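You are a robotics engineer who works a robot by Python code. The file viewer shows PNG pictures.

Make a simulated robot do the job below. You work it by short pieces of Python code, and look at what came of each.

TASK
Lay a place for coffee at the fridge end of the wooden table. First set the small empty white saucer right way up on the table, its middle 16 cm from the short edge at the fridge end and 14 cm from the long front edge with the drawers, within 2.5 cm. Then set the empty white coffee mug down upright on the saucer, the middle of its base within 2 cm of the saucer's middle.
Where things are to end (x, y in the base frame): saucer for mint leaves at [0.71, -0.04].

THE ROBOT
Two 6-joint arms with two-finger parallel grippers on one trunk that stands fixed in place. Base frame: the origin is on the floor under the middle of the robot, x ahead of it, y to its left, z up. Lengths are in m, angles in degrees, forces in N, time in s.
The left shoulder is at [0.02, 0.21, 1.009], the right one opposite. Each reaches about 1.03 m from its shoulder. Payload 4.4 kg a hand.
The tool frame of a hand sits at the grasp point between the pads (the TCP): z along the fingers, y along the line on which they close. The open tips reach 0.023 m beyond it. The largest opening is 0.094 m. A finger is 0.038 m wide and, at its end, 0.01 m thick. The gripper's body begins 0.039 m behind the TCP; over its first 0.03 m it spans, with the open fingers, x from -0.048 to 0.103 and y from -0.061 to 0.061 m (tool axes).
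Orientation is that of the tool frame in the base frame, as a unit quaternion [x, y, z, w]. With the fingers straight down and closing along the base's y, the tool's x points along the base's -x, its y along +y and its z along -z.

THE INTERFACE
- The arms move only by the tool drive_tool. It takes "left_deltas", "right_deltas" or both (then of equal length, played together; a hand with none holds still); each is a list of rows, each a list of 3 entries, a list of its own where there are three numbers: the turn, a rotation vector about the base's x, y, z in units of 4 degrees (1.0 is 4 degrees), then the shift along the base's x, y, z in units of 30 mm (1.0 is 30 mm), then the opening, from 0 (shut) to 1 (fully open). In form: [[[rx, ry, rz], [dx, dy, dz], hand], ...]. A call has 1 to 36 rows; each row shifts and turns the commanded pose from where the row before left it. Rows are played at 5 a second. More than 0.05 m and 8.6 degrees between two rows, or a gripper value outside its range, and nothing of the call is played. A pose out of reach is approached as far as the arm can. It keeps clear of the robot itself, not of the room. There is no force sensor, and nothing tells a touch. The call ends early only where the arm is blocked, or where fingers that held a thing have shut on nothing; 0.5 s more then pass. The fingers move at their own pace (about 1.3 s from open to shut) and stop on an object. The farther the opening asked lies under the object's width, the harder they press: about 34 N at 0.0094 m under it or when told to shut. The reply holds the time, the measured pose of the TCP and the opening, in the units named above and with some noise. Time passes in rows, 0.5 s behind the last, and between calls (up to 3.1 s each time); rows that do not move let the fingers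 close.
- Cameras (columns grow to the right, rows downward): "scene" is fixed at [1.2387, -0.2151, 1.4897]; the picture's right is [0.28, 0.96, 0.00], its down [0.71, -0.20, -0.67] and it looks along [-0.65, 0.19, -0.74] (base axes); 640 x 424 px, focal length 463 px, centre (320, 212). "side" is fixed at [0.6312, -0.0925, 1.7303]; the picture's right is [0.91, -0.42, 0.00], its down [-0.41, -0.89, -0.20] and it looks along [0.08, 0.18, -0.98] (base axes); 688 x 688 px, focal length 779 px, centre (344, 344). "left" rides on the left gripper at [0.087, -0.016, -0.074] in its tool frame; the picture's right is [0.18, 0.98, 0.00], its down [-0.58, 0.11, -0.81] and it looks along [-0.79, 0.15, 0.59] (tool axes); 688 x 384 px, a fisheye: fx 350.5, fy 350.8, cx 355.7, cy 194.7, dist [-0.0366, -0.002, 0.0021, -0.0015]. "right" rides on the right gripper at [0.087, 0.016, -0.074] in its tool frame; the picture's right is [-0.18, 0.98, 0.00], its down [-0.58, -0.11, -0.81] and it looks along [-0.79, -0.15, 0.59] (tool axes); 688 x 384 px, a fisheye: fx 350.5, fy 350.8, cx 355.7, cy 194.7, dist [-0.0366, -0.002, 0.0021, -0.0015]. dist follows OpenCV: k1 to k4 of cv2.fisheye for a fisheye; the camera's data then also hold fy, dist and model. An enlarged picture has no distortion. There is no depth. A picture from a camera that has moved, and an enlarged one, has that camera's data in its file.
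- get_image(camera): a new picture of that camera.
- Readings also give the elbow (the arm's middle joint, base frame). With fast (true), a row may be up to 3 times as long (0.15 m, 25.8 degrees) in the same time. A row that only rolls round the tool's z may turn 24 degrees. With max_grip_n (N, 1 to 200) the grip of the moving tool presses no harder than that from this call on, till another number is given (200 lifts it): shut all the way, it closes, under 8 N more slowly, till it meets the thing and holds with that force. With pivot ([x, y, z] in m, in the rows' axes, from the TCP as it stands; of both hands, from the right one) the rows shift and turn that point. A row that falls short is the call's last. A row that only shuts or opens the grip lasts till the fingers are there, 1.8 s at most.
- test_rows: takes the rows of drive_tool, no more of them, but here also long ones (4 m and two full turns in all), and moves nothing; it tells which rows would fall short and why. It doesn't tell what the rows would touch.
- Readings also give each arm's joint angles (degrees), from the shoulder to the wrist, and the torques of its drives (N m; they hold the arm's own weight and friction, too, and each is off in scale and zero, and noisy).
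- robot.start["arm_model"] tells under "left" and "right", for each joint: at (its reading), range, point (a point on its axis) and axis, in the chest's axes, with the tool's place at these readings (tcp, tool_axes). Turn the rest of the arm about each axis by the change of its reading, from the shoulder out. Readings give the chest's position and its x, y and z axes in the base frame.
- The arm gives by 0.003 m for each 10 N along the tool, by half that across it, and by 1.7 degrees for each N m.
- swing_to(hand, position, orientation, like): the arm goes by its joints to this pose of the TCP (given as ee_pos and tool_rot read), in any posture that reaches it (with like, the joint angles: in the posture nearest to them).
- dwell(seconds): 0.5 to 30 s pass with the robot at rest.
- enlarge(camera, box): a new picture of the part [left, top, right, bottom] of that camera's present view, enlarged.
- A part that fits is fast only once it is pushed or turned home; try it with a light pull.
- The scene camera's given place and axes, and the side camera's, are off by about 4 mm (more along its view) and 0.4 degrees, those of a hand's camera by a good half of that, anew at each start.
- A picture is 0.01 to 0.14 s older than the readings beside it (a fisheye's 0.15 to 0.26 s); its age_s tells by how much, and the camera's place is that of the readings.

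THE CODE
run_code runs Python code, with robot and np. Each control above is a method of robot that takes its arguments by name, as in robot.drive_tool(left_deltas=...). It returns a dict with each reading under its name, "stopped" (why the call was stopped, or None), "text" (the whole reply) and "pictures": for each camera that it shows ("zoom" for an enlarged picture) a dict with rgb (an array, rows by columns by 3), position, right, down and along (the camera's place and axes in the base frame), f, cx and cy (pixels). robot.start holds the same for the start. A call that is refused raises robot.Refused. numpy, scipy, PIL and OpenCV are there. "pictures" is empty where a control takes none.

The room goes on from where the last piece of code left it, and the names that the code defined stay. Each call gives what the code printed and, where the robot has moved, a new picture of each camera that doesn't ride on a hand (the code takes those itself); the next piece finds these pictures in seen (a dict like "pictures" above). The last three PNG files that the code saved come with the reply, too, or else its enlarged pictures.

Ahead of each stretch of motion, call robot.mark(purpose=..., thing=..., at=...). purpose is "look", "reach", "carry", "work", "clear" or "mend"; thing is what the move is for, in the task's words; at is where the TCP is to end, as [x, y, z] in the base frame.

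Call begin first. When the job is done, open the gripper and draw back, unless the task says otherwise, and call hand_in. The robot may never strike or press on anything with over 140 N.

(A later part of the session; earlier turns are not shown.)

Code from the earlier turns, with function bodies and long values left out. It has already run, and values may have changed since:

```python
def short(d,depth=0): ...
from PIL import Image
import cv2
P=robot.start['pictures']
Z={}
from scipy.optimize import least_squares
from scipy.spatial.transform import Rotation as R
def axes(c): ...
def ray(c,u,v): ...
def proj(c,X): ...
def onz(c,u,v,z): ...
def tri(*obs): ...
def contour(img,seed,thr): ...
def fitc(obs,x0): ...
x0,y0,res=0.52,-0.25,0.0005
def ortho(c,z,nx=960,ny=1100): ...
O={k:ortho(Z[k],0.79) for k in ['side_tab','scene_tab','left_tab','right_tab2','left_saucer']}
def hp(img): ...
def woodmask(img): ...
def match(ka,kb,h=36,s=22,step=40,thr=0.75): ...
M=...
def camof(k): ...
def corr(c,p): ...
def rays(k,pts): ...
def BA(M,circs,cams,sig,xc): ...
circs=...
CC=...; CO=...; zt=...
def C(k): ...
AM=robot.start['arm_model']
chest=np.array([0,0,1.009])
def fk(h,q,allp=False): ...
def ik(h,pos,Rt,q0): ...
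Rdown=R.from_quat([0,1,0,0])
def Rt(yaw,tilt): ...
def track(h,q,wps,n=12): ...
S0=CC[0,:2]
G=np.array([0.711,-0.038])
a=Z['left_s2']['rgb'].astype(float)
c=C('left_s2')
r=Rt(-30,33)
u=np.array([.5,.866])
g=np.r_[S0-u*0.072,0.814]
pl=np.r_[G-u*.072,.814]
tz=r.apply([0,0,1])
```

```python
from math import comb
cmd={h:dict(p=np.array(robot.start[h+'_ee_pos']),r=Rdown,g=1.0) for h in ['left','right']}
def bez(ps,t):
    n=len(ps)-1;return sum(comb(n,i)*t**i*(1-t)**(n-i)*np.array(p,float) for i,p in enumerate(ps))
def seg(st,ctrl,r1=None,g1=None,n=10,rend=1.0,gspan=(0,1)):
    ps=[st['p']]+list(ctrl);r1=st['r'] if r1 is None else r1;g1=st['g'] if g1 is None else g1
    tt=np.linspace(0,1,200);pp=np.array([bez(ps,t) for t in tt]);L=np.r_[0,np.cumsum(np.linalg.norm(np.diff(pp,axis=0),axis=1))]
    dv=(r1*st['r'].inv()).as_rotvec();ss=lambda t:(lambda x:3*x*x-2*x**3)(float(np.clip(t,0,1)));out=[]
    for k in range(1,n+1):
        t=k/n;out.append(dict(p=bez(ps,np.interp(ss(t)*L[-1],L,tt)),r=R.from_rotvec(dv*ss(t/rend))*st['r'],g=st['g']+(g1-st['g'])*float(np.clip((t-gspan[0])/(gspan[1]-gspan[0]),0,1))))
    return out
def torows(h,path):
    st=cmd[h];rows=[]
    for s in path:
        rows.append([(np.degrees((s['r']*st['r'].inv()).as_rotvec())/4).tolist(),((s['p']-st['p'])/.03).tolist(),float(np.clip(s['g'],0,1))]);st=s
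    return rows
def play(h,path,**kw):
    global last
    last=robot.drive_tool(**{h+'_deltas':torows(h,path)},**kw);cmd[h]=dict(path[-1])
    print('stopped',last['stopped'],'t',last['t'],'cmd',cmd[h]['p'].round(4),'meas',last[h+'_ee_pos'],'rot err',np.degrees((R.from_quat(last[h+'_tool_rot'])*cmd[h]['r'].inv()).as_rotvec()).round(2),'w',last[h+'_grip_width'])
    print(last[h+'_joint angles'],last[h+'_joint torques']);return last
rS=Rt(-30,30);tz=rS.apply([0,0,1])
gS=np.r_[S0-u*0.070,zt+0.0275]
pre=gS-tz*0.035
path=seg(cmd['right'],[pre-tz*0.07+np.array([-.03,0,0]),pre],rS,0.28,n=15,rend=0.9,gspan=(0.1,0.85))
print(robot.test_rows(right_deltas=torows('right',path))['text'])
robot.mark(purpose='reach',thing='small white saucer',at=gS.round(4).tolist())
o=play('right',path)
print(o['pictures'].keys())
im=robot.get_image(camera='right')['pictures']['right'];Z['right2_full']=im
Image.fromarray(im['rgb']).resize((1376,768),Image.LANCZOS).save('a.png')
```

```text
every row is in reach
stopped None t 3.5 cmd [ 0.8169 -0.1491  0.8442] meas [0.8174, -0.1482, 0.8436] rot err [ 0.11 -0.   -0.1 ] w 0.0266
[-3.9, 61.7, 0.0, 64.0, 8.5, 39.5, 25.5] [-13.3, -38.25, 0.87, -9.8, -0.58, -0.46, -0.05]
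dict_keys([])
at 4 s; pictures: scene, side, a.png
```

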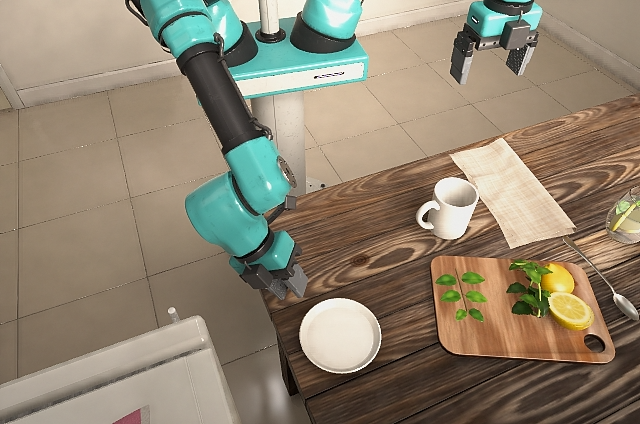

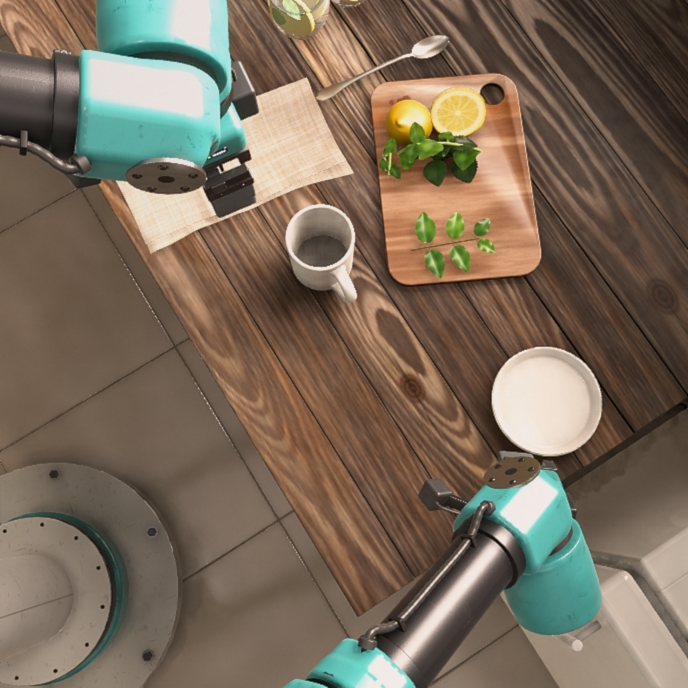

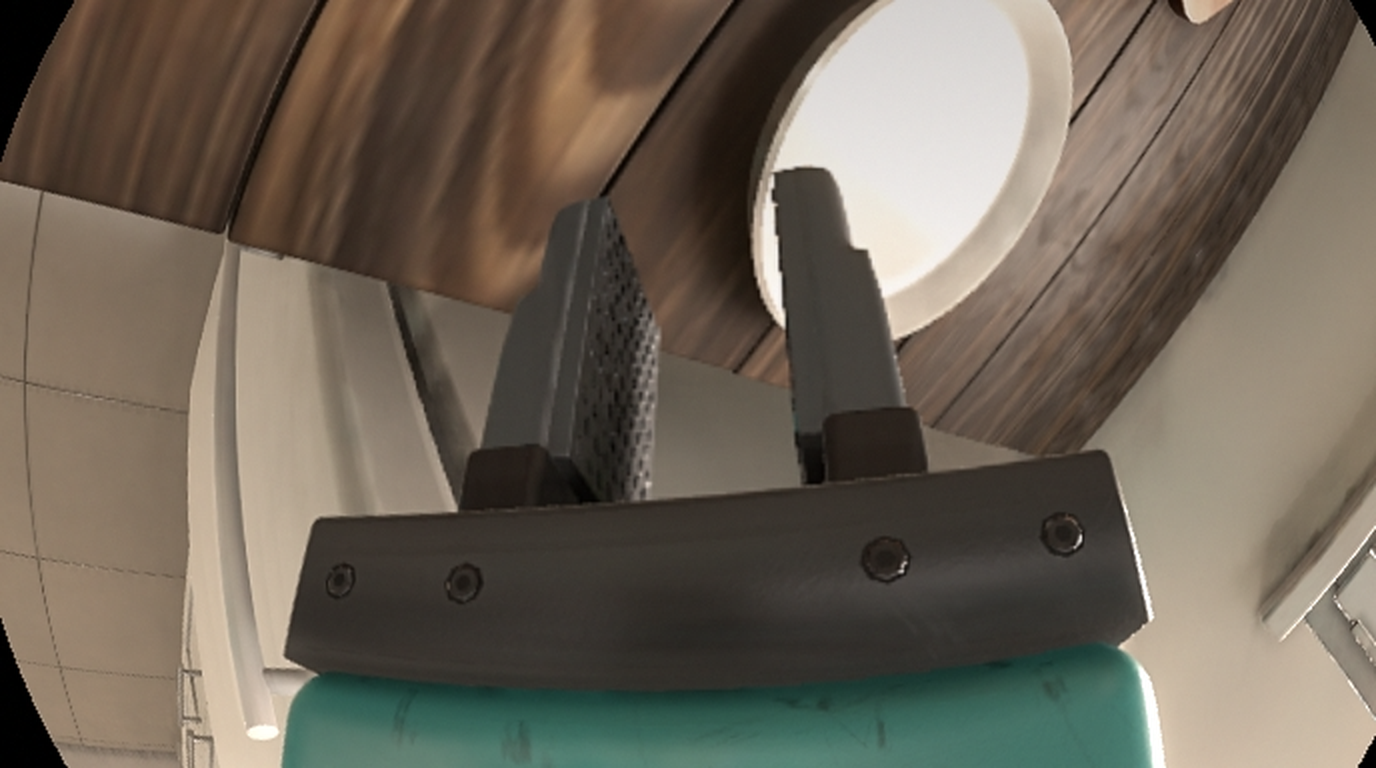

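```python
Z['side_saucer2']=robot.enlarge(camera='side',box=[476,331,616,471])['pictures']['zoom']
Z['scene_saucer2']=robot.enlarge(camera='scene',box=[260,270,420,380])['pictures']['zoom']
Z['right2_z']=robot.enlarge(camera='right',box=[240,0,560,200])['pictures']['zoom']
Z['left_saucer2']=robot.enlarge(camera='left',box=[70,50,190,150])['pictures']['zoom']
Image.fromarray(np.hstack([Z['side_saucer2']['rgb'],Z['left_saucer2']['rgb']])).save('a.png')
Image.fromarray(Z['scene_saucer2']['rgb']).save('b.png');Image.fromarray(Z['right2_z']['rgb']).save('c.png')
print(Z['left_saucer2']['position'],Z['left_saucer']['position'],Z['right2_z']['position'],Z['right2_full']['position'])
```

```text
[0.5672 0.2233 1.1633] [0.5672 0.2233 1.1633] [ 0.7309 -0.1246  0.9151] [ 0.7309 -0.1246  0.9151]
at 4 s; pictures: a.png, b.png, c.png
```

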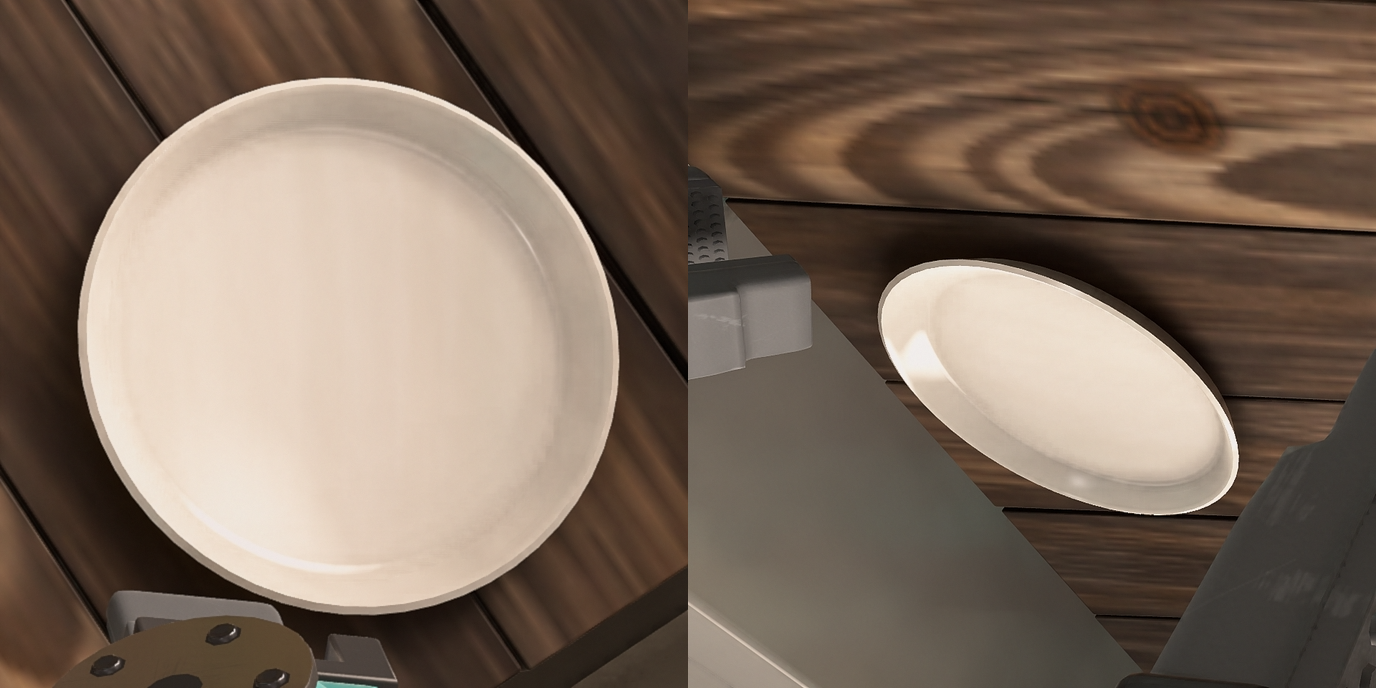

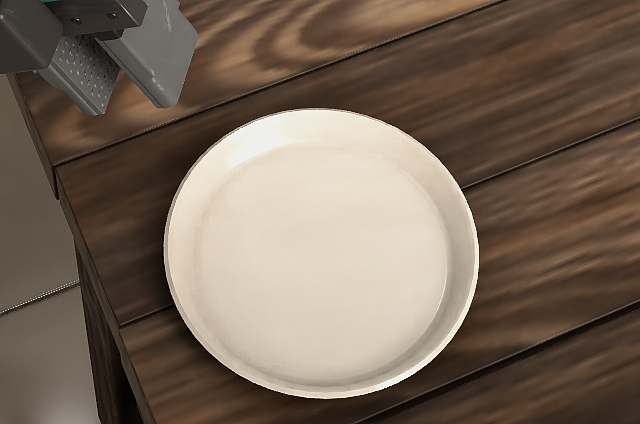

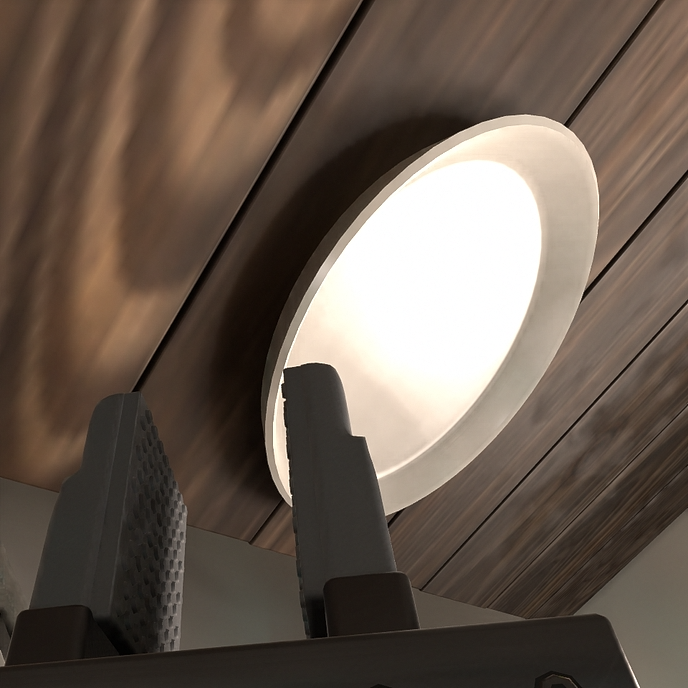

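```python
c1=contour(Z['side_saucer2']['rgb'],(344,344),115);c2=contour(Z['scene_saucer2']['rgb'],(320,250),135);c3=contour(Z['left_saucer2']['rgb'],(370,380),115)
c1=c1[~((c1[:,0]<290)&(c1[:,1]>575))]
c4=[(520,114),(565,126),(592,165),(599,210),(590,270),(561,343),(520,406),(470,462),(420,499),(460,132),(420,157),(380,192),(340,240),(305,294),(283,345),(266,430),(274,480)]
O['right2_z']=ortho(Z['right2_z'],.79);O['right2_full']=ortho(Z['right2_full'],.79)
for k in ['side_saucer2','scene_saucer2','left_saucer2']: O[k]=ortho(Z[k],.79)
_w=woodmask
def woodmask(img):
    f=cv2.GaussianBlur(img,(0,0),2).astype(np.float32)
    m=(f[...,0]>f[...,2]*1.15)&(img.max(axis=2)>0)&(f.min(axis=2)<140)
    xs=x0+res*np.arange(img.shape[0]);ys=y0+res*np.arange(img.shape[1]);X,Y=np.meshgrid(xs,ys,indexing='ij')
    a=(X-.5937)*.991+(Y+.2139)*.132;b=-(X-.5937)*.132+(Y+.2139)*.991
    return m&(a>0.006)&(b>0.003)&(Y<.05)&(np.hypot(X-.90,Y+.083)>.078)
Z['scene_t2']=robot.enlarge(camera='scene',box=[250,250,420,362])['pictures']['zoom'];O['scene_t2']=ortho(Z['scene_t2'],.79)
M2=[]
for a,b in [('scene_t2','right2_z'),('left_saucer2','right2_z'),('side_tab','right2_z'),('side_tab','right2_full')]: M2+=match(a,b,h=24,s=16,step=14,thr=.8)
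Image.fromarray(np.hstack([O[k][350:950,50:550] for k in ['scene_t2','right2_z','left_saucer2']])).save('a.png')
pm=np.array(last['right_ee_pos']);rm=R.from_quat(last['right_tool_rot'])
for k in ['right2_z','scene_saucer2','left_saucer2']:
    print(k,[proj(Z[k],pm+rm.apply(p))[0].round(0).tolist() for p in [(.019,.0133,.023),(.019,-.0133,.023),(-.019,-.0133,.023),(-.019,.0133,.023),(.019,.0233,.023),(-.019,.0233,.023),(.019,-.0233,.023)]])
circs2=circs+[[('side_saucer2',c1[::60]),('scene_saucer2',c2[::40]),('left_saucer2',c3[::30]),('right2_z',c4)]]
CO,zt2,CC=BA(M+M2,circs2,['side','scene','left','right','right2'],[(.004,.3),(.004,.3),(.002,.18),(.002,.18),(.0015,.18)],[[.86,-.074,.805,.066],[.73,.19,.88,.04],[.9,-.08,.802,.065]])
```

```text
scene_t2 right2_z 4 [-0.0045 -0.003   0.    ]
left_saucer2 right2_z 4 [-0.0016 -0.0002  0.    ]
side_tab right2_z 5 [-0.0024 -0.0008  0.    ]
side_tab right2_full 38 [-0.0007 -0.001   0.    ]
right2_z [[282.0, 356.0], [147.0, 378.0], [193.0, 503.0], [300.0, 490.0], [335.0, 347.0], [342.0, 485.0], [99.0, 385.0]]
scene_saucer2 [[186.0, 51.0], [137.0, 57.0], [112.0, 129.0], [162.0, 124.0], [205.0, 48.0], [181.0, 122.0], [119.0, 59.0]]
left_saucer2 [[109.0, 250.0], [45.0, 188.0], [53.0, 267.0], [112.0, 324.0], [132.0, 273.0], [134.0, 346.0], [21.0, 164.0]]
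side [  2.3  -9.  -14.3] [ 0.47  0.14 -0.09]
scene [-14.8  -0.8 -12.7] [ 0.28 -0.35  0.07]
left [ 1.  -8.2 -1.3] [ 0.2  -0.04 -0.  ]
right [1.9 2.5 0.5] [ 0.01  0.09 -0.05]
right2 [-0.9  2.2  3.9] [-0.23  0.83 -0.58]
table 0.788 0.0024
[[ 0.8577 -0.0754  0.8033  0.0644]
 [ 0.7306  0.1859  0.881   0.0391]
 [ 0.8979 -0.0843  0.7978  0.065 ]] [0.0018 0.0016 0.0024 0.0004 0.0014 0.0026 0.002  0.0003 0.002  0.0016
 0.0024 0.0004] rms 1.5900752851303732
at 4 s; pictures: a.png
```

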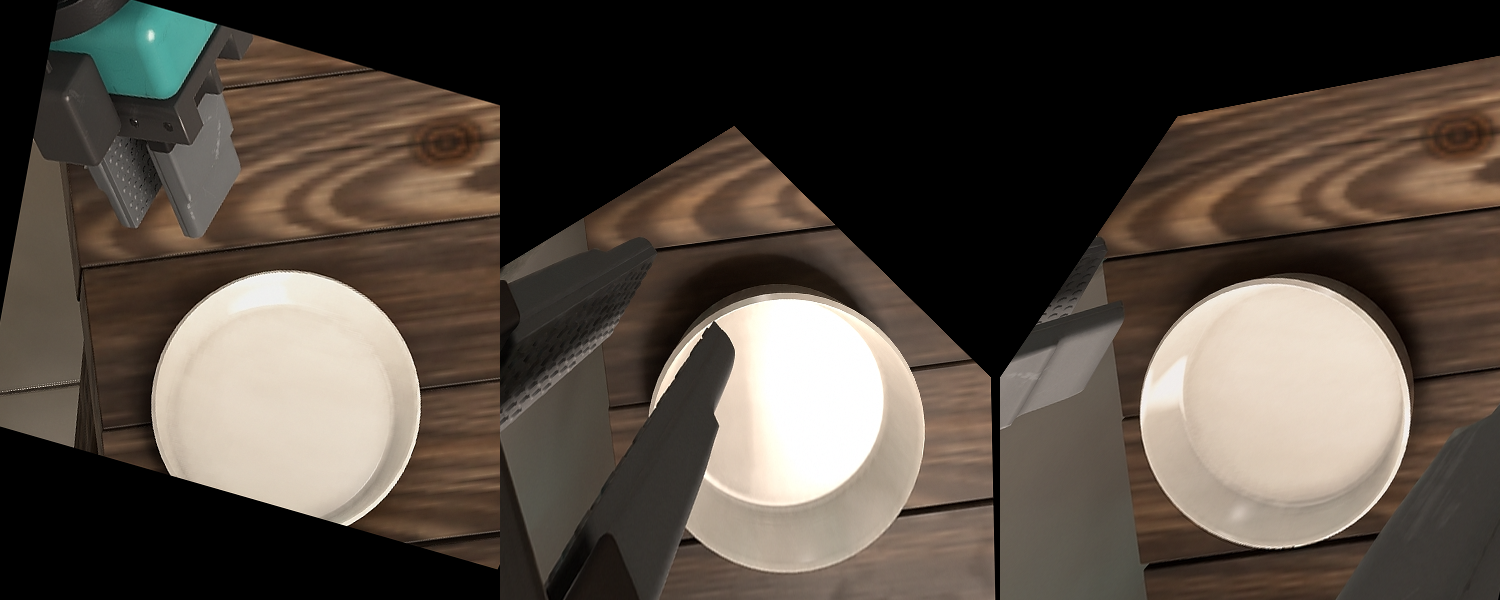

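```python
CO,zt,CC=BA(M,circs,['side','scene','left','right'],[(.004,.3),(.004,.3),(.002,.18),(.002,.18)],[[.86,-.074,.805,.066],[.73,.19,.88,.04]])
CO['right2']=np.zeros(6)
def circ_at(c,pts,z):
    X=np.array([onz(c,*p,z)[:2] for p in pts])
    s=least_squares(lambda x:np.linalg.norm(X-x[:2],axis=1)-x[2],np.r_[X.mean(0),.06],loss='soft_l1',f_scale=.0005);return s.x.round(4),np.std(s.fun).round(5)
for k,pts in circs[0]+circs2[2]: print(k,circ_at(C(k),pts,.802))
ims=[]
for k,pts in circs2[2]:
    a=Z[k]['rgb'].copy()
    for p in pts: cv2.circle(a,(int(p[0]),int(p[1])),2,(255,0,0),-1)
    for sx in [-1,1]:
        for yy in [-.0233,-.0133,.0133,.0233]:
            p=proj(C(k),pm+rm.apply([.019*sx,yy,.023]))[0];cv2.circle(a,(int(p[0]),int(p[1])),2,(0,255,0),-1)
    b=np.zeros((688,688,3),np.uint8);b[:a.shape[0],:a.shape[1]]=a;ims.append(b)
Image.fromarray(np.vstack([np.hstack(ims[:2]),np.hstack(ims[2:])])).save('a.png')
```

```text
side [ 0.5 -3.7 -5.2] [ 0.26  0.   -0.14]
scene [-7.5  1.1 -5.9] [ 0.19 -0.36  0.09]
left [ 1.2 -1.7  0.3] [ 0.02 -0.04 -0.1 ]
right [0.1 2.5 2.3] [ 0.03  0.06 -0.08]
table 0.7864 0.0025
[[ 0.8607 -0.0733  0.8019  0.0652]
 [ 0.7321  0.1911  0.8803  0.0395]] [0.002  0.0016 0.0024 0.0003 0.0017 0.0018 0.0022 0.0002] rms 1.0982695162392742
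side_saucer (array([ 0.8606, -0.0734,  0.0653]), np.float64(7e-05))
scene_saucer (array([ 0.8608, -0.0733,  0.0651]), np.float64(0.00033))
left_saucer (array([ 0.8607, -0.0732,  0.0652]), np.float64(0.00017))
side_saucer2 (array([ 0.9023, -0.0825,  0.0653]), np.float64(0.00035))
scene_saucer2 (array([ 0.9042, -0.0827,  0.0649]), np.float64(0.00034))
left_saucer2 (array([ 0.8919, -0.08  ,  0.0652]), np.float64(0.00035))
right2_z (array([ 0.8933, -0.0861,  0.0627]), np.float64(0.00023))
at 4 s; pictures: a.png
```

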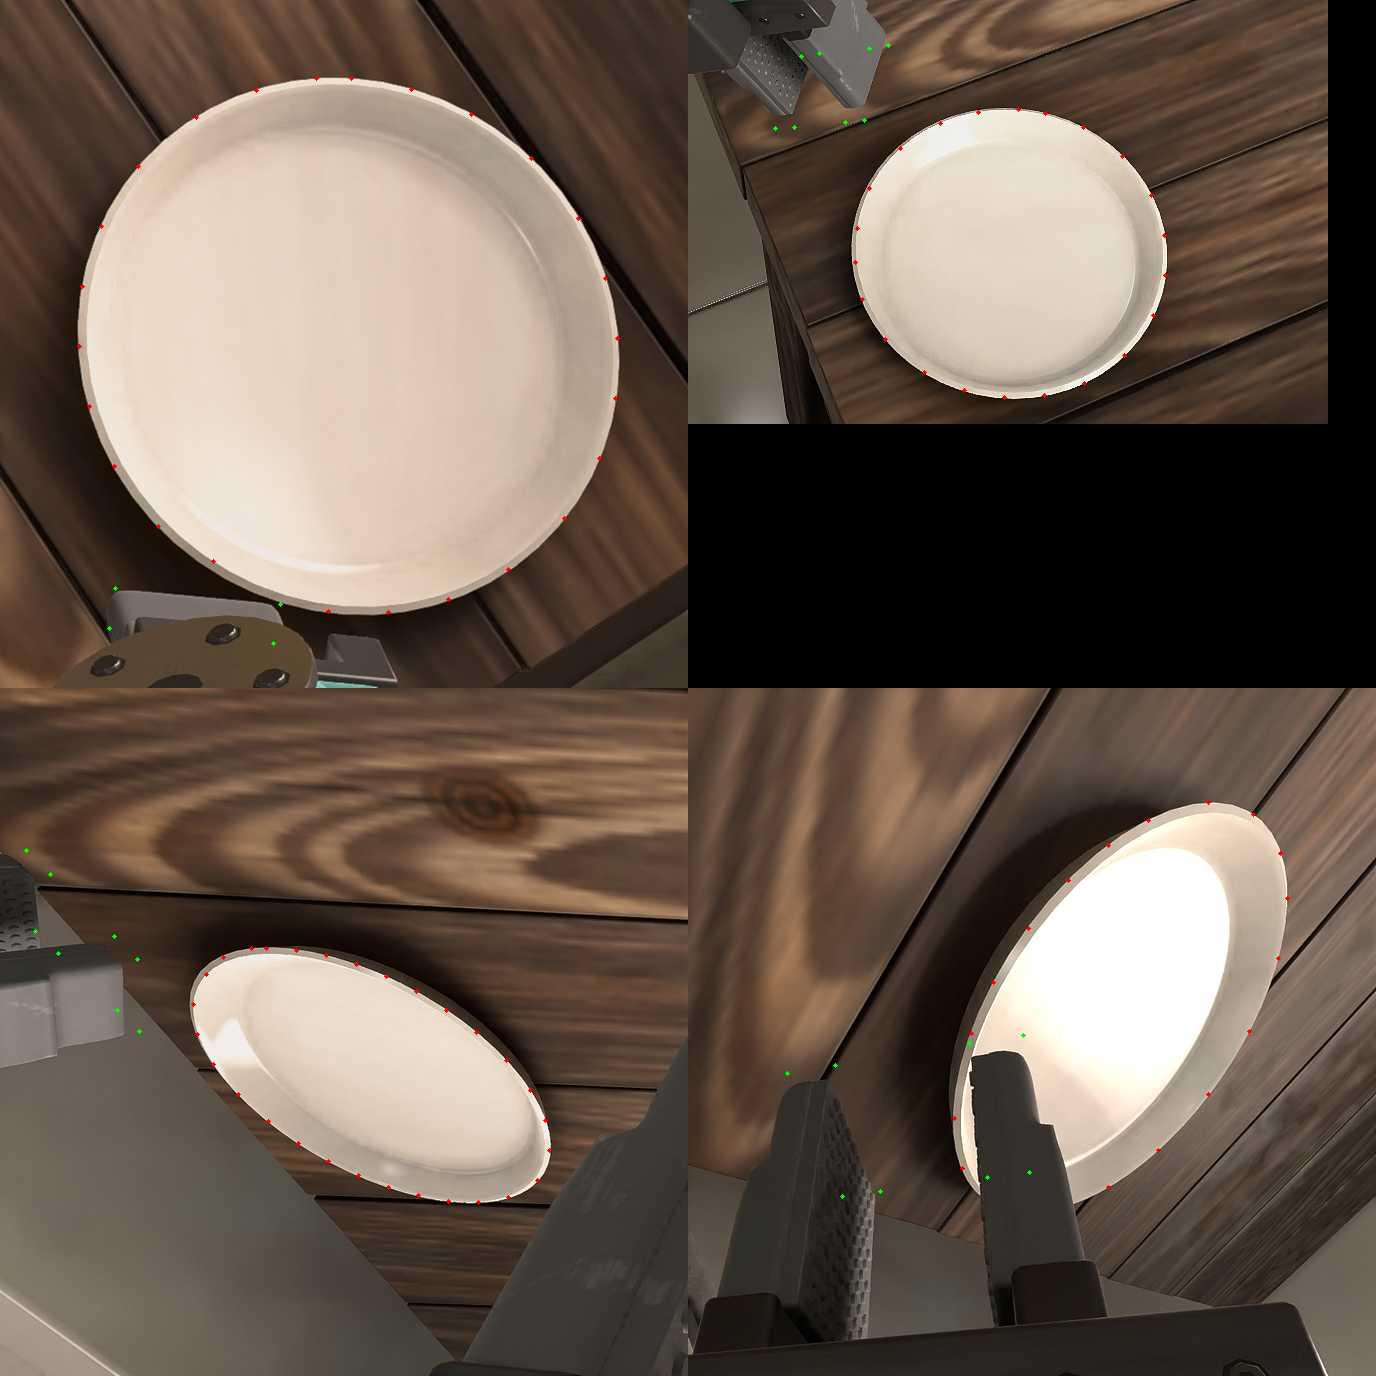

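```python
print({k:Z[k]['age_s'] for k,_ in circs2[2]})
last=robot.dwell(seconds=1.0);print(last['t'],last['right_ee_pos'],last['right_grip_width'])
Z['side_saucer3']=robot.enlarge(camera='side',box=[476,320,636,480])['pictures']['zoom']
Z['scene_saucer3']=robot.enlarge(camera='scene',box=[255,270,435,390])['pictures']['zoom']
Z['right3_z']=robot.enlarge(camera='right',box=[200,0,560,200])['pictures']['zoom']
Z['right3_full']=robot.get_image(camera='right')['pictures']['right']
Z['left_saucer3']=robot.enlarge(camera='left',box=[60,50,190,150])['pictures']['zoom']
CO['right3']=np.zeros(6)
pm=np.array(last['right_ee_pos']);rm=R.from_quat(last['right_tool_rot'])
ims=[]
for k in ['side_saucer3','scene_saucer3','left_saucer3','right3_z']:
    a=Z[k]['rgb'].copy()
    for sx in [-1,1]:
        for yy in [-.0233,-.0133,.0133,.0233]:
            p=proj(C(k),pm+rm.apply([.019*sx,yy,.023]))[0];cv2.circle(a,(int(p[0]),int(p[1])),2,(0,255,0),-1)
    b=np.zeros((688,688,3),np.uint8);b[:a.shape[0],:a.shape[1]]=a;ims.append(b);print(k,Z[k]['position'],Z[k]['age_s'])
Image.fromarray(np.vstack([np.hstack(ims[:2]),np.hstack(ims[2:])])).save('a.png')
```

```text
{'side_saucer2': 0.101, 'scene_saucer2': 0.078, 'left_saucer2': 0.242, 'right2_z': 0.184}
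4.6 [0.8173, -0.1483, 0.8437] 0.0266
side_saucer3 [ 0.6312 -0.0925  1.7303] 0.097
scene_saucer3 [ 1.2387 -0.2151  1.4897] 0.074
left_saucer3 [0.5672 0.2233 1.1633] 0.238
right3_z [ 0.7308 -0.1246  0.9152] 0.18
at 5 s; pictures: scene, side, a.png
```

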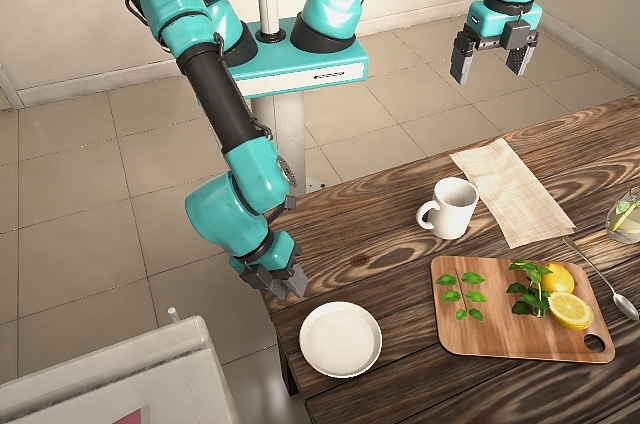

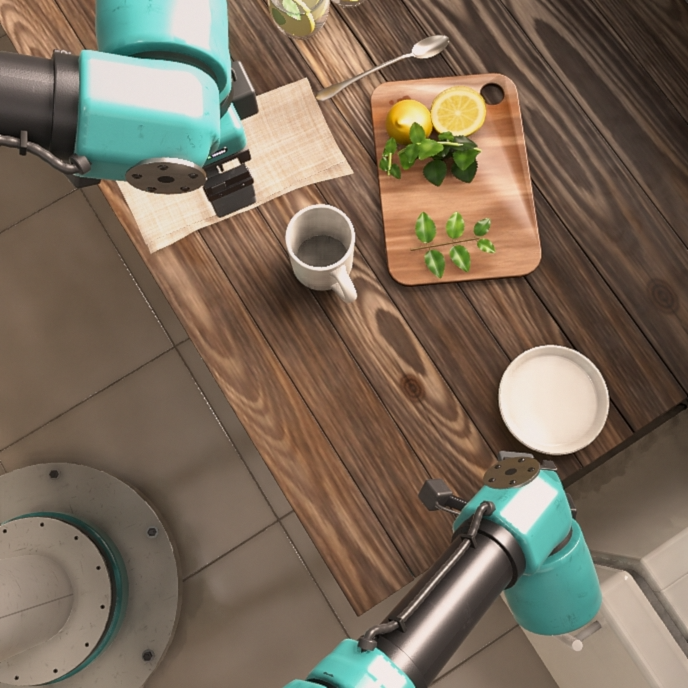

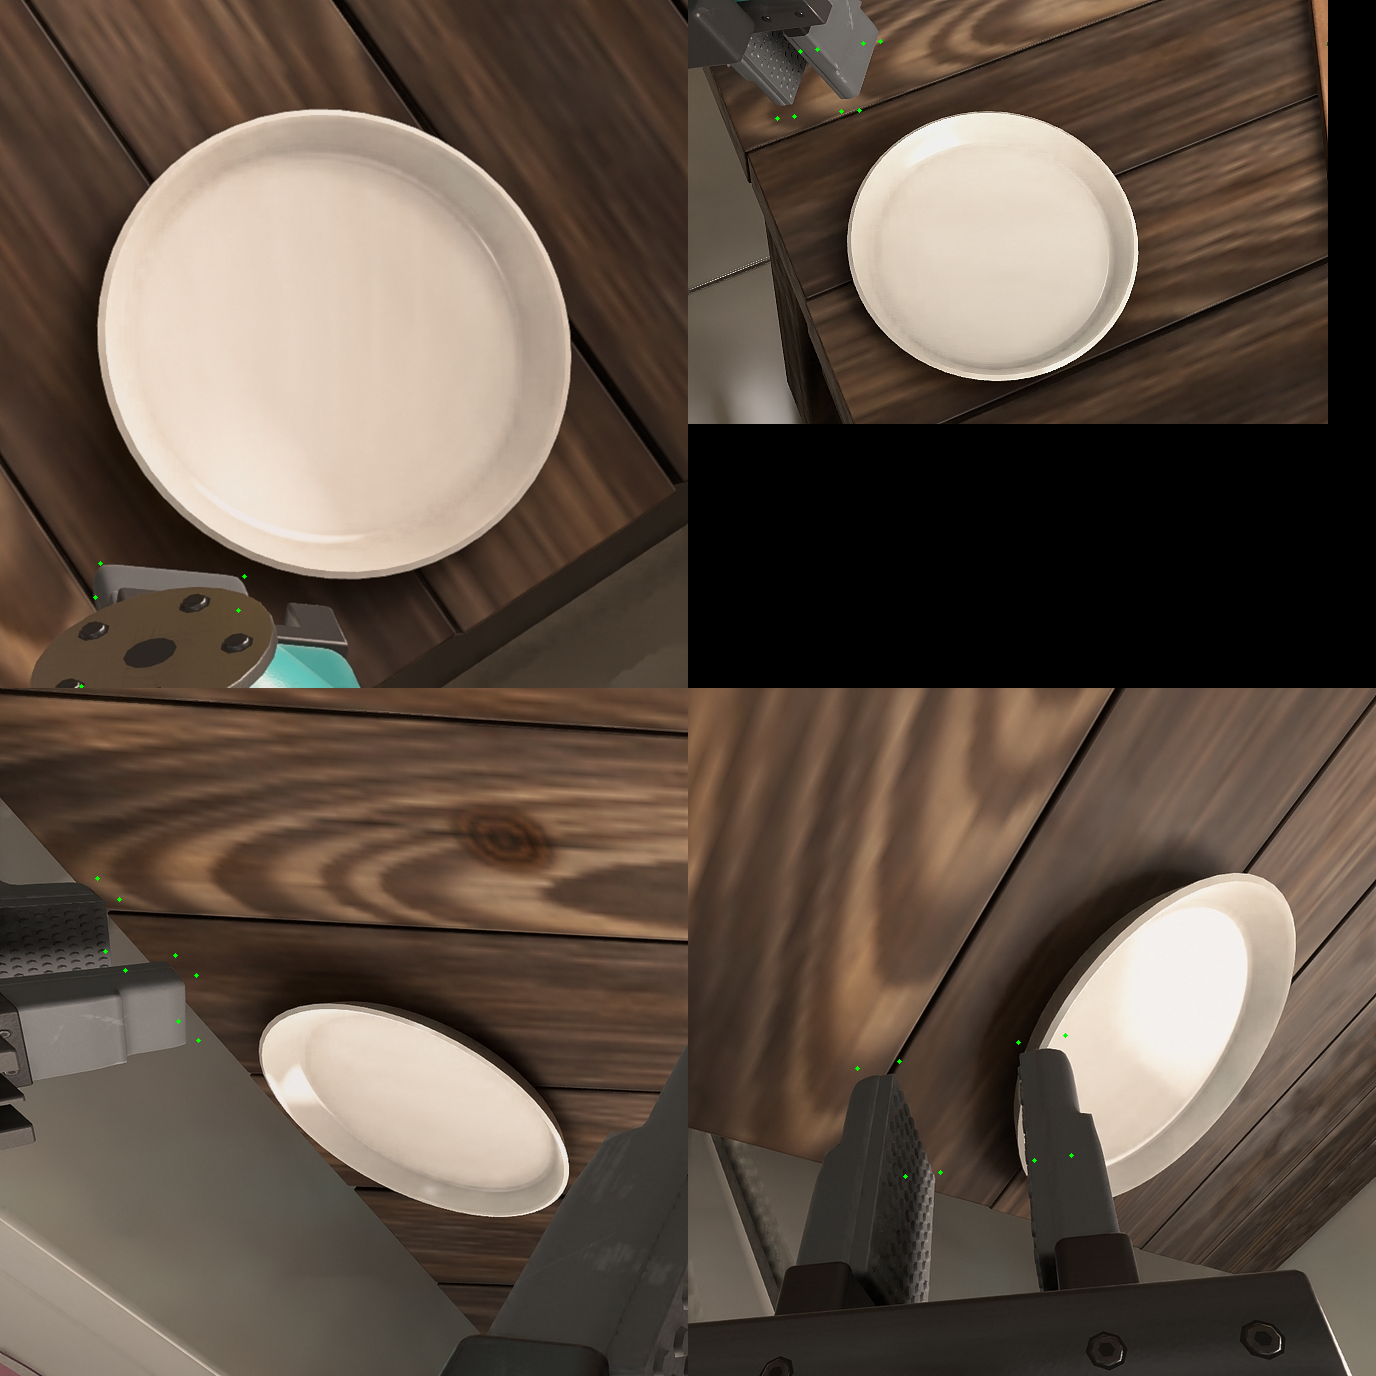

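```python
d1=contour(Z['side_saucer3']['rgb'],(344,344),115);d2=contour(Z['scene_saucer3']['rgb'],(320,250),120);d3=contour(Z['left_saucer3']['rgb'],(410,420),110)
d4=[(553,185),(585,195),(603,220),(608,255),(600,305),(575,365),(540,418),(495,466),(445,499),(510,195),(470,220),(430,256),(395,298),(362,348),(331,440),(338,476)]
for k,pts in [('side_saucer3',d1[::60]),('scene_saucer3',d2[::40]),('left_saucer3',d3[::30]),('right3_z',d4)]: print(k,circ_at(C(k),pts,.802))
Z['scene_f']=robot.enlarge(camera='scene',box=[245,255,325,308])['pictures']['zoom']
Z['left_f']=robot.enlarge(camera='left',box=[48,62,108,112])['pictures']['zoom']
Z['right3_f']=robot.enlarge(camera='right',box=[255,60,445,200])['pictures']['zoom']
Z['right3_s']=robot.enlarge(camera='right',box=[375,0,545,185])['pictures']['zoom']
ims=[]
for k in ['scene_f','left_f','right3_f','right3_s']:
    a=Z[k]['rgb'].copy()
    for sx in [-1,1]:
        for yy in [-.0233,-.0133,.0133,.0233]:
            p=proj(C(k),pm+rm.apply([.019*sx,yy,.023]))[0];cv2.circle(a,(int(p[0]),int(p[1])),2,(0,255,0),-1)
    b=np.zeros((688,688,3),np.uint8);b[:a.shape[0],:a.shape[1]]=a;ims.append(b)
Image.fromarray(np.vstack([np.hstack(ims[:2]),np.hstack(ims[2:])])).save('a.png')
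```

```text
side_saucer3 (array([ 0.9105, -0.0844,  0.0653]), np.float64(0.00045))
scene_saucer3 (array([ 0.9105, -0.0844,  0.0651]), np.float64(0.00041))
left_saucer3 (array([ 0.9107, -0.0843,  0.0652]), np.float64(0.00022))
right3_z (array([ 0.9064, -0.088 ,  0.0623]), np.float64(0.00058))
at 5 s; pictures: a.png
```

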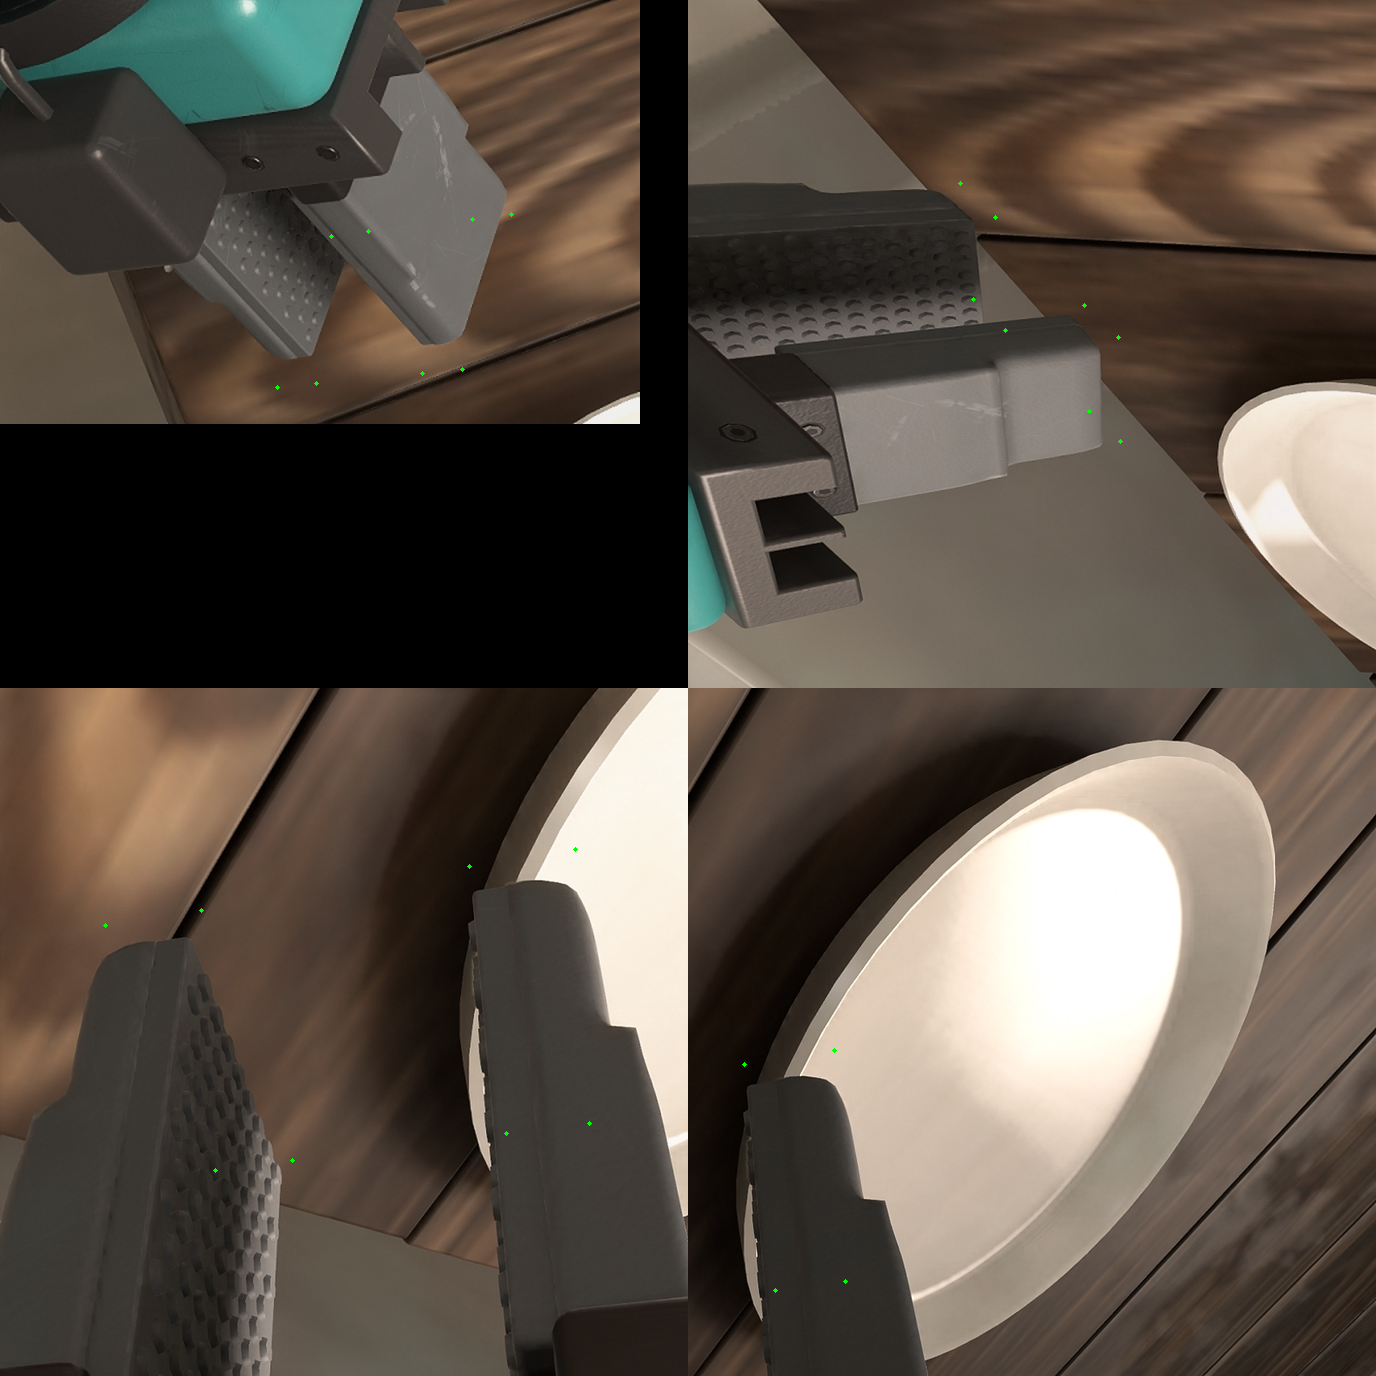

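```python
d4=[(1160,740),(1215,752),(1255,788),(1273,845),(1274,900),(1258,975),(1222,1060),(1165,1152),(1100,1235),(1025,1305),(950,1351),(1100,751),(1050,776),(1000,806),(950,843),(900,892),(850,955),(810,1017)]
d4=[(a-688,b-688) for a,b in d4]
for k in ['right3_z','right3_full','left_saucer3','scene_saucer3']: O[k]=ortho(Z[k],.79)
# match the close view after flattening it at its own best height
def match2(ka,kb,zb,**kw):
    O[kb]=ortho(Z[kb],zb);out=match(ka,kb,**kw);res_=[]
    for m in out:
        X=onz(Z[kb],*m[3],.79);X[2]=zb;res_.append((m[0],m[1],kb,proj(Z[kb],X)[0],m[4]))
    return res_
M3=[]
for a,b in [('scene_saucer3','right3_z'),('left_saucer3','right3_z'),('side_tab','right3_z'),('side_tab','right3_full')]: M3+=match2(a,b,.784,h=24,s=16,step=12,thr=.8)
tips=[('right3_f',1,-1,(189,250)),('left_f',1,-1,(287,222)),('right3_f',-1,-1,(279,483)),('scene_f',-1,-1,(312,354)),('right3_f',1,1,(474,203)),('left_f',1,1,(385,317)),('scene_f',-1,1,(421,342))]
circs3=circs+[[('side_saucer3',d1[::60]),('scene_saucer3',d2[::40]),('left_saucer3',d3[::30]),('right3_s',d4)]]
cams=['side','scene','left','right','right3'];sig=[(.004,.3),(.004,.3),(.002,.18),(.002,.18),(.002,.18)];n=5
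groups={}
for m in M+M3: groups.setdefault((m[0],m[2]),[]).append(m)
GG=[(a,rays(a,[m[1] for m in ms]),b,rays(b,[m[3] for m in ms])) for (a,b),ms in groups.items()]
CI=[[(k,rays(k,pts)) for k,pts in c] for c in circs3]
def par(k,x): return x[6*cams.index(camof(k)):][:6]
def hit(k,D,x,z):
    p=par(k,x);o=np.array(Z[k]['position'])+p[:3];D=R.from_rotvec(p[3:]).apply(D);return (o+D*((z-o[2])/D[:,2])[:,None])[:,:2]
def f(x):
    r=[x[:6*n]/np.concatenate([[s[0]]*3+[np.radians(s[1])]*3 for s in sig])]
    for a,Da,b,Db in GG: r.append(((hit(a,Da,x,x[30])-hit(b,Db,x,x[30]))/[0.0004,0.001]).ravel())
    for i,c in enumerate(CI):
        q=x[31+4*i:][:4]
        for k,D in c: r.append((np.linalg.norm(hit(k,D,x,q[2])-q[:2],axis=1)-q[3])/0.0006)
    a,b=par('right',x),par('right3',x)
    r.append((Rdown.inv().apply(a[:3])-rm.inv().apply(b[:3]))/.001);r.append((Rdown.inv().apply(a[3:])-rm.inv().apply(b[3:]))/np.radians(.12))
    t=x[43:46];r.append((t-[.0187,.001,.0225])/.0007)
    for k,sx,sy,uv in tips:
        c=corr(Z[k],par(k,x));r.append((proj(c,pm+rm.apply([sx*t[0],sy*(.0133+t[1]),t[2]]))[0]-uv)/2.5)
    return np.concatenate(r)
s=least_squares(f,np.r_[np.zeros(30),.785,np.ravel(CC),.91,-.084,.8,.065,.019,.001,.023],loss='soft_l1',x_scale=.001,f_scale=2)
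sd=np.sqrt(np.diag(np.linalg.inv(s.jac.T@s.jac)));x=s.x
for i,c in enumerate(cams): print(c,(x[6*i:6*i+3]*1000).round(1),np.degrees(x[6*i+3:6*i+6]).round(2))
print('table',x[30].round(4),sd[30].round(4));print(x[31:43].reshape(-1,4).round(4),sd[31:43].round(4),x[43:].round(4),np.std(s.fun),s.fun[-14:].round(1))
CO={c:x[6*i:6*i+6] for i,c in enumerate(cams)};zt=x[30];CC=x[31:43].reshape(-1,4)
print('corner',onz(C('side_corner'),200,504,zt),onz(C('side_corner'),590,243,zt),onz(C('side_corner'),0,176,zt),onz(corr(P['side'],CO['side']),99,185,zt))
a=Z['right3_s']['rgb'].astype(float);Image.fromarray((255*np.clip(a/200,0,1)**0.5).astype(np.uint8)).resize((1376,1376)).save('a.png')
```

```text
scene_saucer3 right3_z 27 [-0.0034 -0.0029  0.    ]
left_saucer3 right3_z 16 [ 0.0033 -0.0057  0.    ]
side_tab right3_z 55 [ 0.001  -0.0025  0.    ]
side_tab right3_full 74 [ 0.001  -0.0021  0.    ]
side [ 3.5 -3.5 -4.2] [ 0.19  0.15 -0.16]
scene [-2.6 -0.7 -8.4] [ 0.19 -0.26  0.06]
left [ 1.6 -2.  -1.8] [ 0.2  -0.04 -0.09]
right [-0.4  0.9 -0.4] [ 0.    0.05 -0.11]
right3 [-0.9  1.3  0.5] [ 0.04 -0.09 -0.08]
table 0.7815 0.0007
[[ 0.8627 -0.0741  0.7969  0.0655]
 [ 0.7338  0.1917  0.8759  0.0397]
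 [ 0.9129 -0.0852  0.797   0.0655]] [0.0003 0.0004 0.0007 0.0002 0.0006 0.0009 0.0007 0.0002 0.0004 0.0004
 0.0007 0.0002] [0.0181 0.001  0.022 ] 1.3557951005398499 [ 0.2 -0.3 -1.2 -0.4 -0.1 -0.5  0.7  0.9 -0.1  0.4 -1.2 -0.4  2.4  1. ]
corner [ 0.59444205 -0.21398812  0.78152019] [ 0.75133614 -0.19277786  0.78152019] [ 0.57733615 -0.0879323   0.78152019] [0.51434265 0.40862152 0.78152019]
at 5 s; pictures: a.png
```

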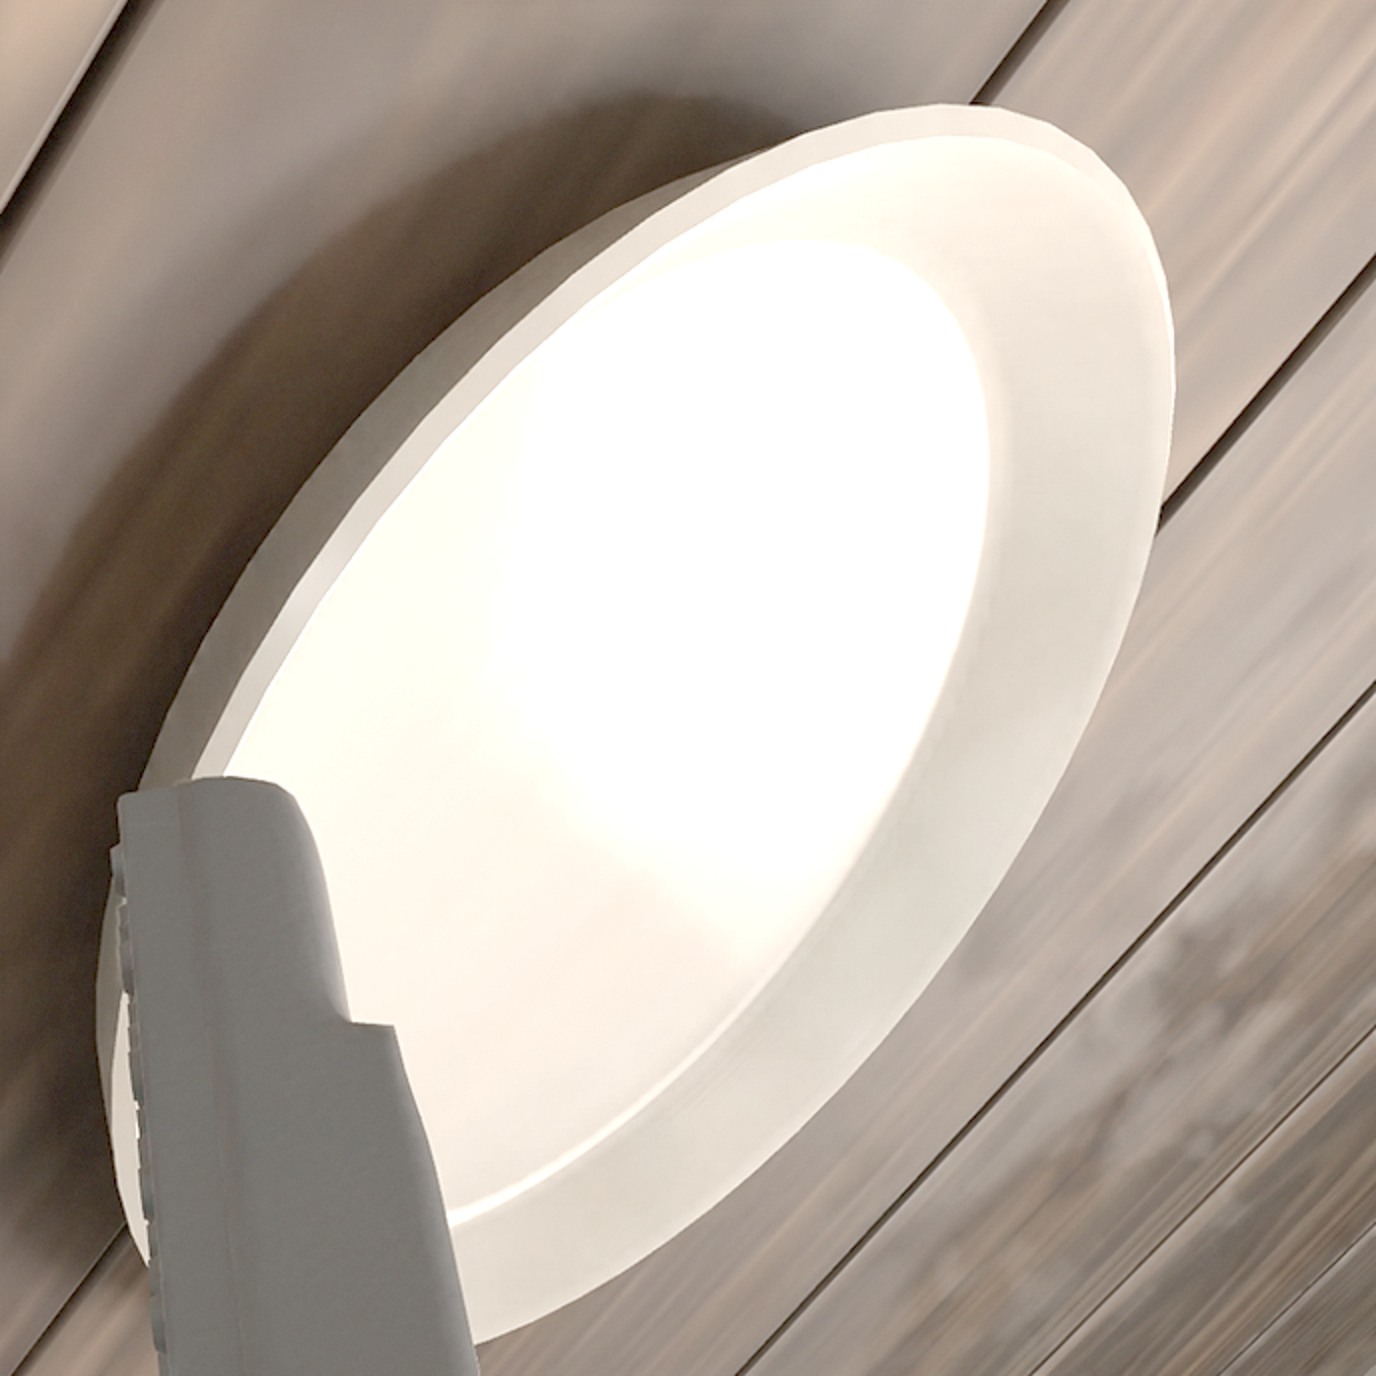

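```python
S1=CC[2,:2];c=C('right3_s')
for z in [zt,zt+.002]:
    print('outer',z-zt,[round(float(np.linalg.norm(onz(c,p[0]/2,p[1]/2,z)[:2]-S1)),4) for p in [(600,218),(480,300),(380,400),(280,520),(200,650),(150,770)]])
for z in [zt+.002,zt+.004,zt+.006]:
    print('floor',z-zt,[round(float(np.linalg.norm(onz(c,p[0]/2,p[1]/2,z)[:2]-S1)),4) for p in [(680,262),(820,240),(920,275),(975,355),(990,470),(965,640),(900,800),(780,975),(640,1120),(480,1220)]])
for yaw in [-30,-40,-50]:
    r=Rt(yaw,30);uu=np.array([-np.sin(np.radians(yaw)),np.cos(np.radians(yaw))])
    g=np.r_[S1-uu*.07,zt+.027];print(yaw,g.round(3))
    qs=track('right',np.array(last['right_joint angles']),[(g+[0,0,.02],r),(g,r),(np.r_[G-u*.07,zt+.027],rS)])
    print('    wrist',fk('right',qs[1],True)[2][5].round(3))
print(cmd['right']['p'],pm)
```

```text
outer 0.0 [0.057, 0.0565, 0.0557, 0.0559, 0.056, 0.0559]
outer 0.0020000000000000018 [0.0582, 0.0581, 0.0576, 0.0578, 0.0579, 0.0577]
floor 0.0020000000000000018 [0.0518, 0.0527, 0.0543, 0.0557, 0.0567, 0.0592, 0.0612, 0.0617, 0.0626, 0.0615]
floor 0.0040000000000000036 [0.0528, 0.053, 0.0537, 0.0543, 0.0545, 0.0561, 0.0576, 0.0579, 0.0591, 0.0588]
floor 0.006000000000000005 [0.0539, 0.0534, 0.0533, 0.053, 0.0524, 0.0531, 0.0541, 0.0542, 0.0557, 0.0562]
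-30 [ 0.878 -0.146  0.809]
    [-3. 73.  0. 41.  7. 51. 27.] err 0.0 maxstep 2.5 minpitch 40
    [-3. 74.  0. 40.  7. 51. 26.] err 0.0 maxstep 0.1 minpitch 51
    [-8. 53.  0. 96. 15. 16. 21.] err 0.0 maxstep 7.8 minpitch 16
    wrist [ 0.834 -0.223  0.962]
-40 [ 0.868 -0.139  0.809]
    [-5. 69.  0. 52.  3. 40. 39.] err 0.0 maxstep 1.2 minpitch 39
    [-4. 70.  0. 52.  4. 39. 38.] err 0.0 maxstep 0.1 minpitch 39
    [-8. 53.  0. 96. 15. 16. 21.] err 0.0 maxstep 5.4 minpitch 16
    wrist [ 0.811 -0.207  0.962]
-50 [ 0.859 -0.13   0.809]
    [-6. 66.  0. 61. -4. 31. 55.] err 0.0 maxstep 2.9 minpitch 31
    [-6. 68.  0. 60. -4. 30. 54.] err 0.0 maxstep 0.1 minpitch 30
    [-8. 53.  0. 96. 15. 16. 21.] err 0.0 maxstep 4.2 minpitch 16
    wrist [ 0.791 -0.187  0.962]
[ 0.81694345 -0.14910334  0.84419366] [ 0.8173 -0.1483  0.8437]
at 5 s; pictures: none, as the robot has not moved
```

```python
cmd['right']['p']=pm.copy()
yaw=-42;r1=Rt(yaw,33);u1=np.array([-np.sin(np.radians(yaw)),np.cos(np.radians(yaw))]);tz1=r1.apply([0,0,1])
g1=np.r_[S1-u1*.0693,zt+.0277]
path=seg(cmd['right'],[g1-tz1*.035,g1-tz1*.022,g1],r1,0.14,n=9,rend=.65,gspan=(.3,.8))
th=np.linspace(0,2*np.pi,720)
shell=np.vstack([np.c_[S1[0]+r_*np.cos(th),S1[1]+r_*np.sin(th),np.full(720,zt+z_)] for r_,z_ in [(.0655,.0155),(.0637,.0167),(.061,.008),(.0585,.011),(.0535,.0055),(.05,.005),(.045,.005)]])
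def clear(st):
    q=st['r'].inv().apply(shell-st['p']);w=st['g']*.094/2;out=[]
    for sy in [-1,1]:
        d=np.abs(q-[0,sy*(w+.005),0])-[.019,.005,.023];out.append(round(float(np.linalg.norm(np.maximum(d,0),axis=1).min()),4))
    return out+[round(float((st['p']+st['r'].apply([0,-w-.01,.0225]))[2]-zt),4)]
cl=[clear(s_) for s_ in path];print(cl)
if min(min(c_[:2]) for c_ in cl)>0.001:
    robot.mark(purpose='reach',thing='small white saucer',at=g1.round(4).tolist())
    play('right',path)
    Z['right4_z']=robot.enlarge(camera='right',box=[230,0,560,200])['pictures']['zoom']
    Z['scene_g']=robot.enlarge(camera='scene',box=[255,270,435,390])['pictures']['zoom']
    Image.fromarray(Z['right4_z']['rgb']).save('a.png');Image.fromarray(Z['scene_g']['rgb']).save('b.png')
```

```text
[[0.045, 0.038, 0.0307], [0.0414, 0.0353, 0.0296], [0.0358, 0.0315, 0.0278], [0.0282, 0.0262, 0.0249], [0.0184, 0.0188, 0.0198], [0.0083, 0.0105, 0.013], [0.0035, 0.0055, 0.0066], [0.0028, 0.0039, 0.0017], [0.0028, 0.0038, -0.0002]]
stopped None t 6.7 cmd [ 0.8665 -0.1367  0.8092] meas [0.8671, -0.1356, 0.8099] rot err [0.19 0.23 0.15] w 0.0133
[-3.9, 69.3, 0.0, 53.7, 7.1, 35.6, 37.0] [-13.97, -39.97, 0.97, -10.29, -0.56, -0.64, -0.07]
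at 7 s; pictures: scene, side, a.png, b.png
```

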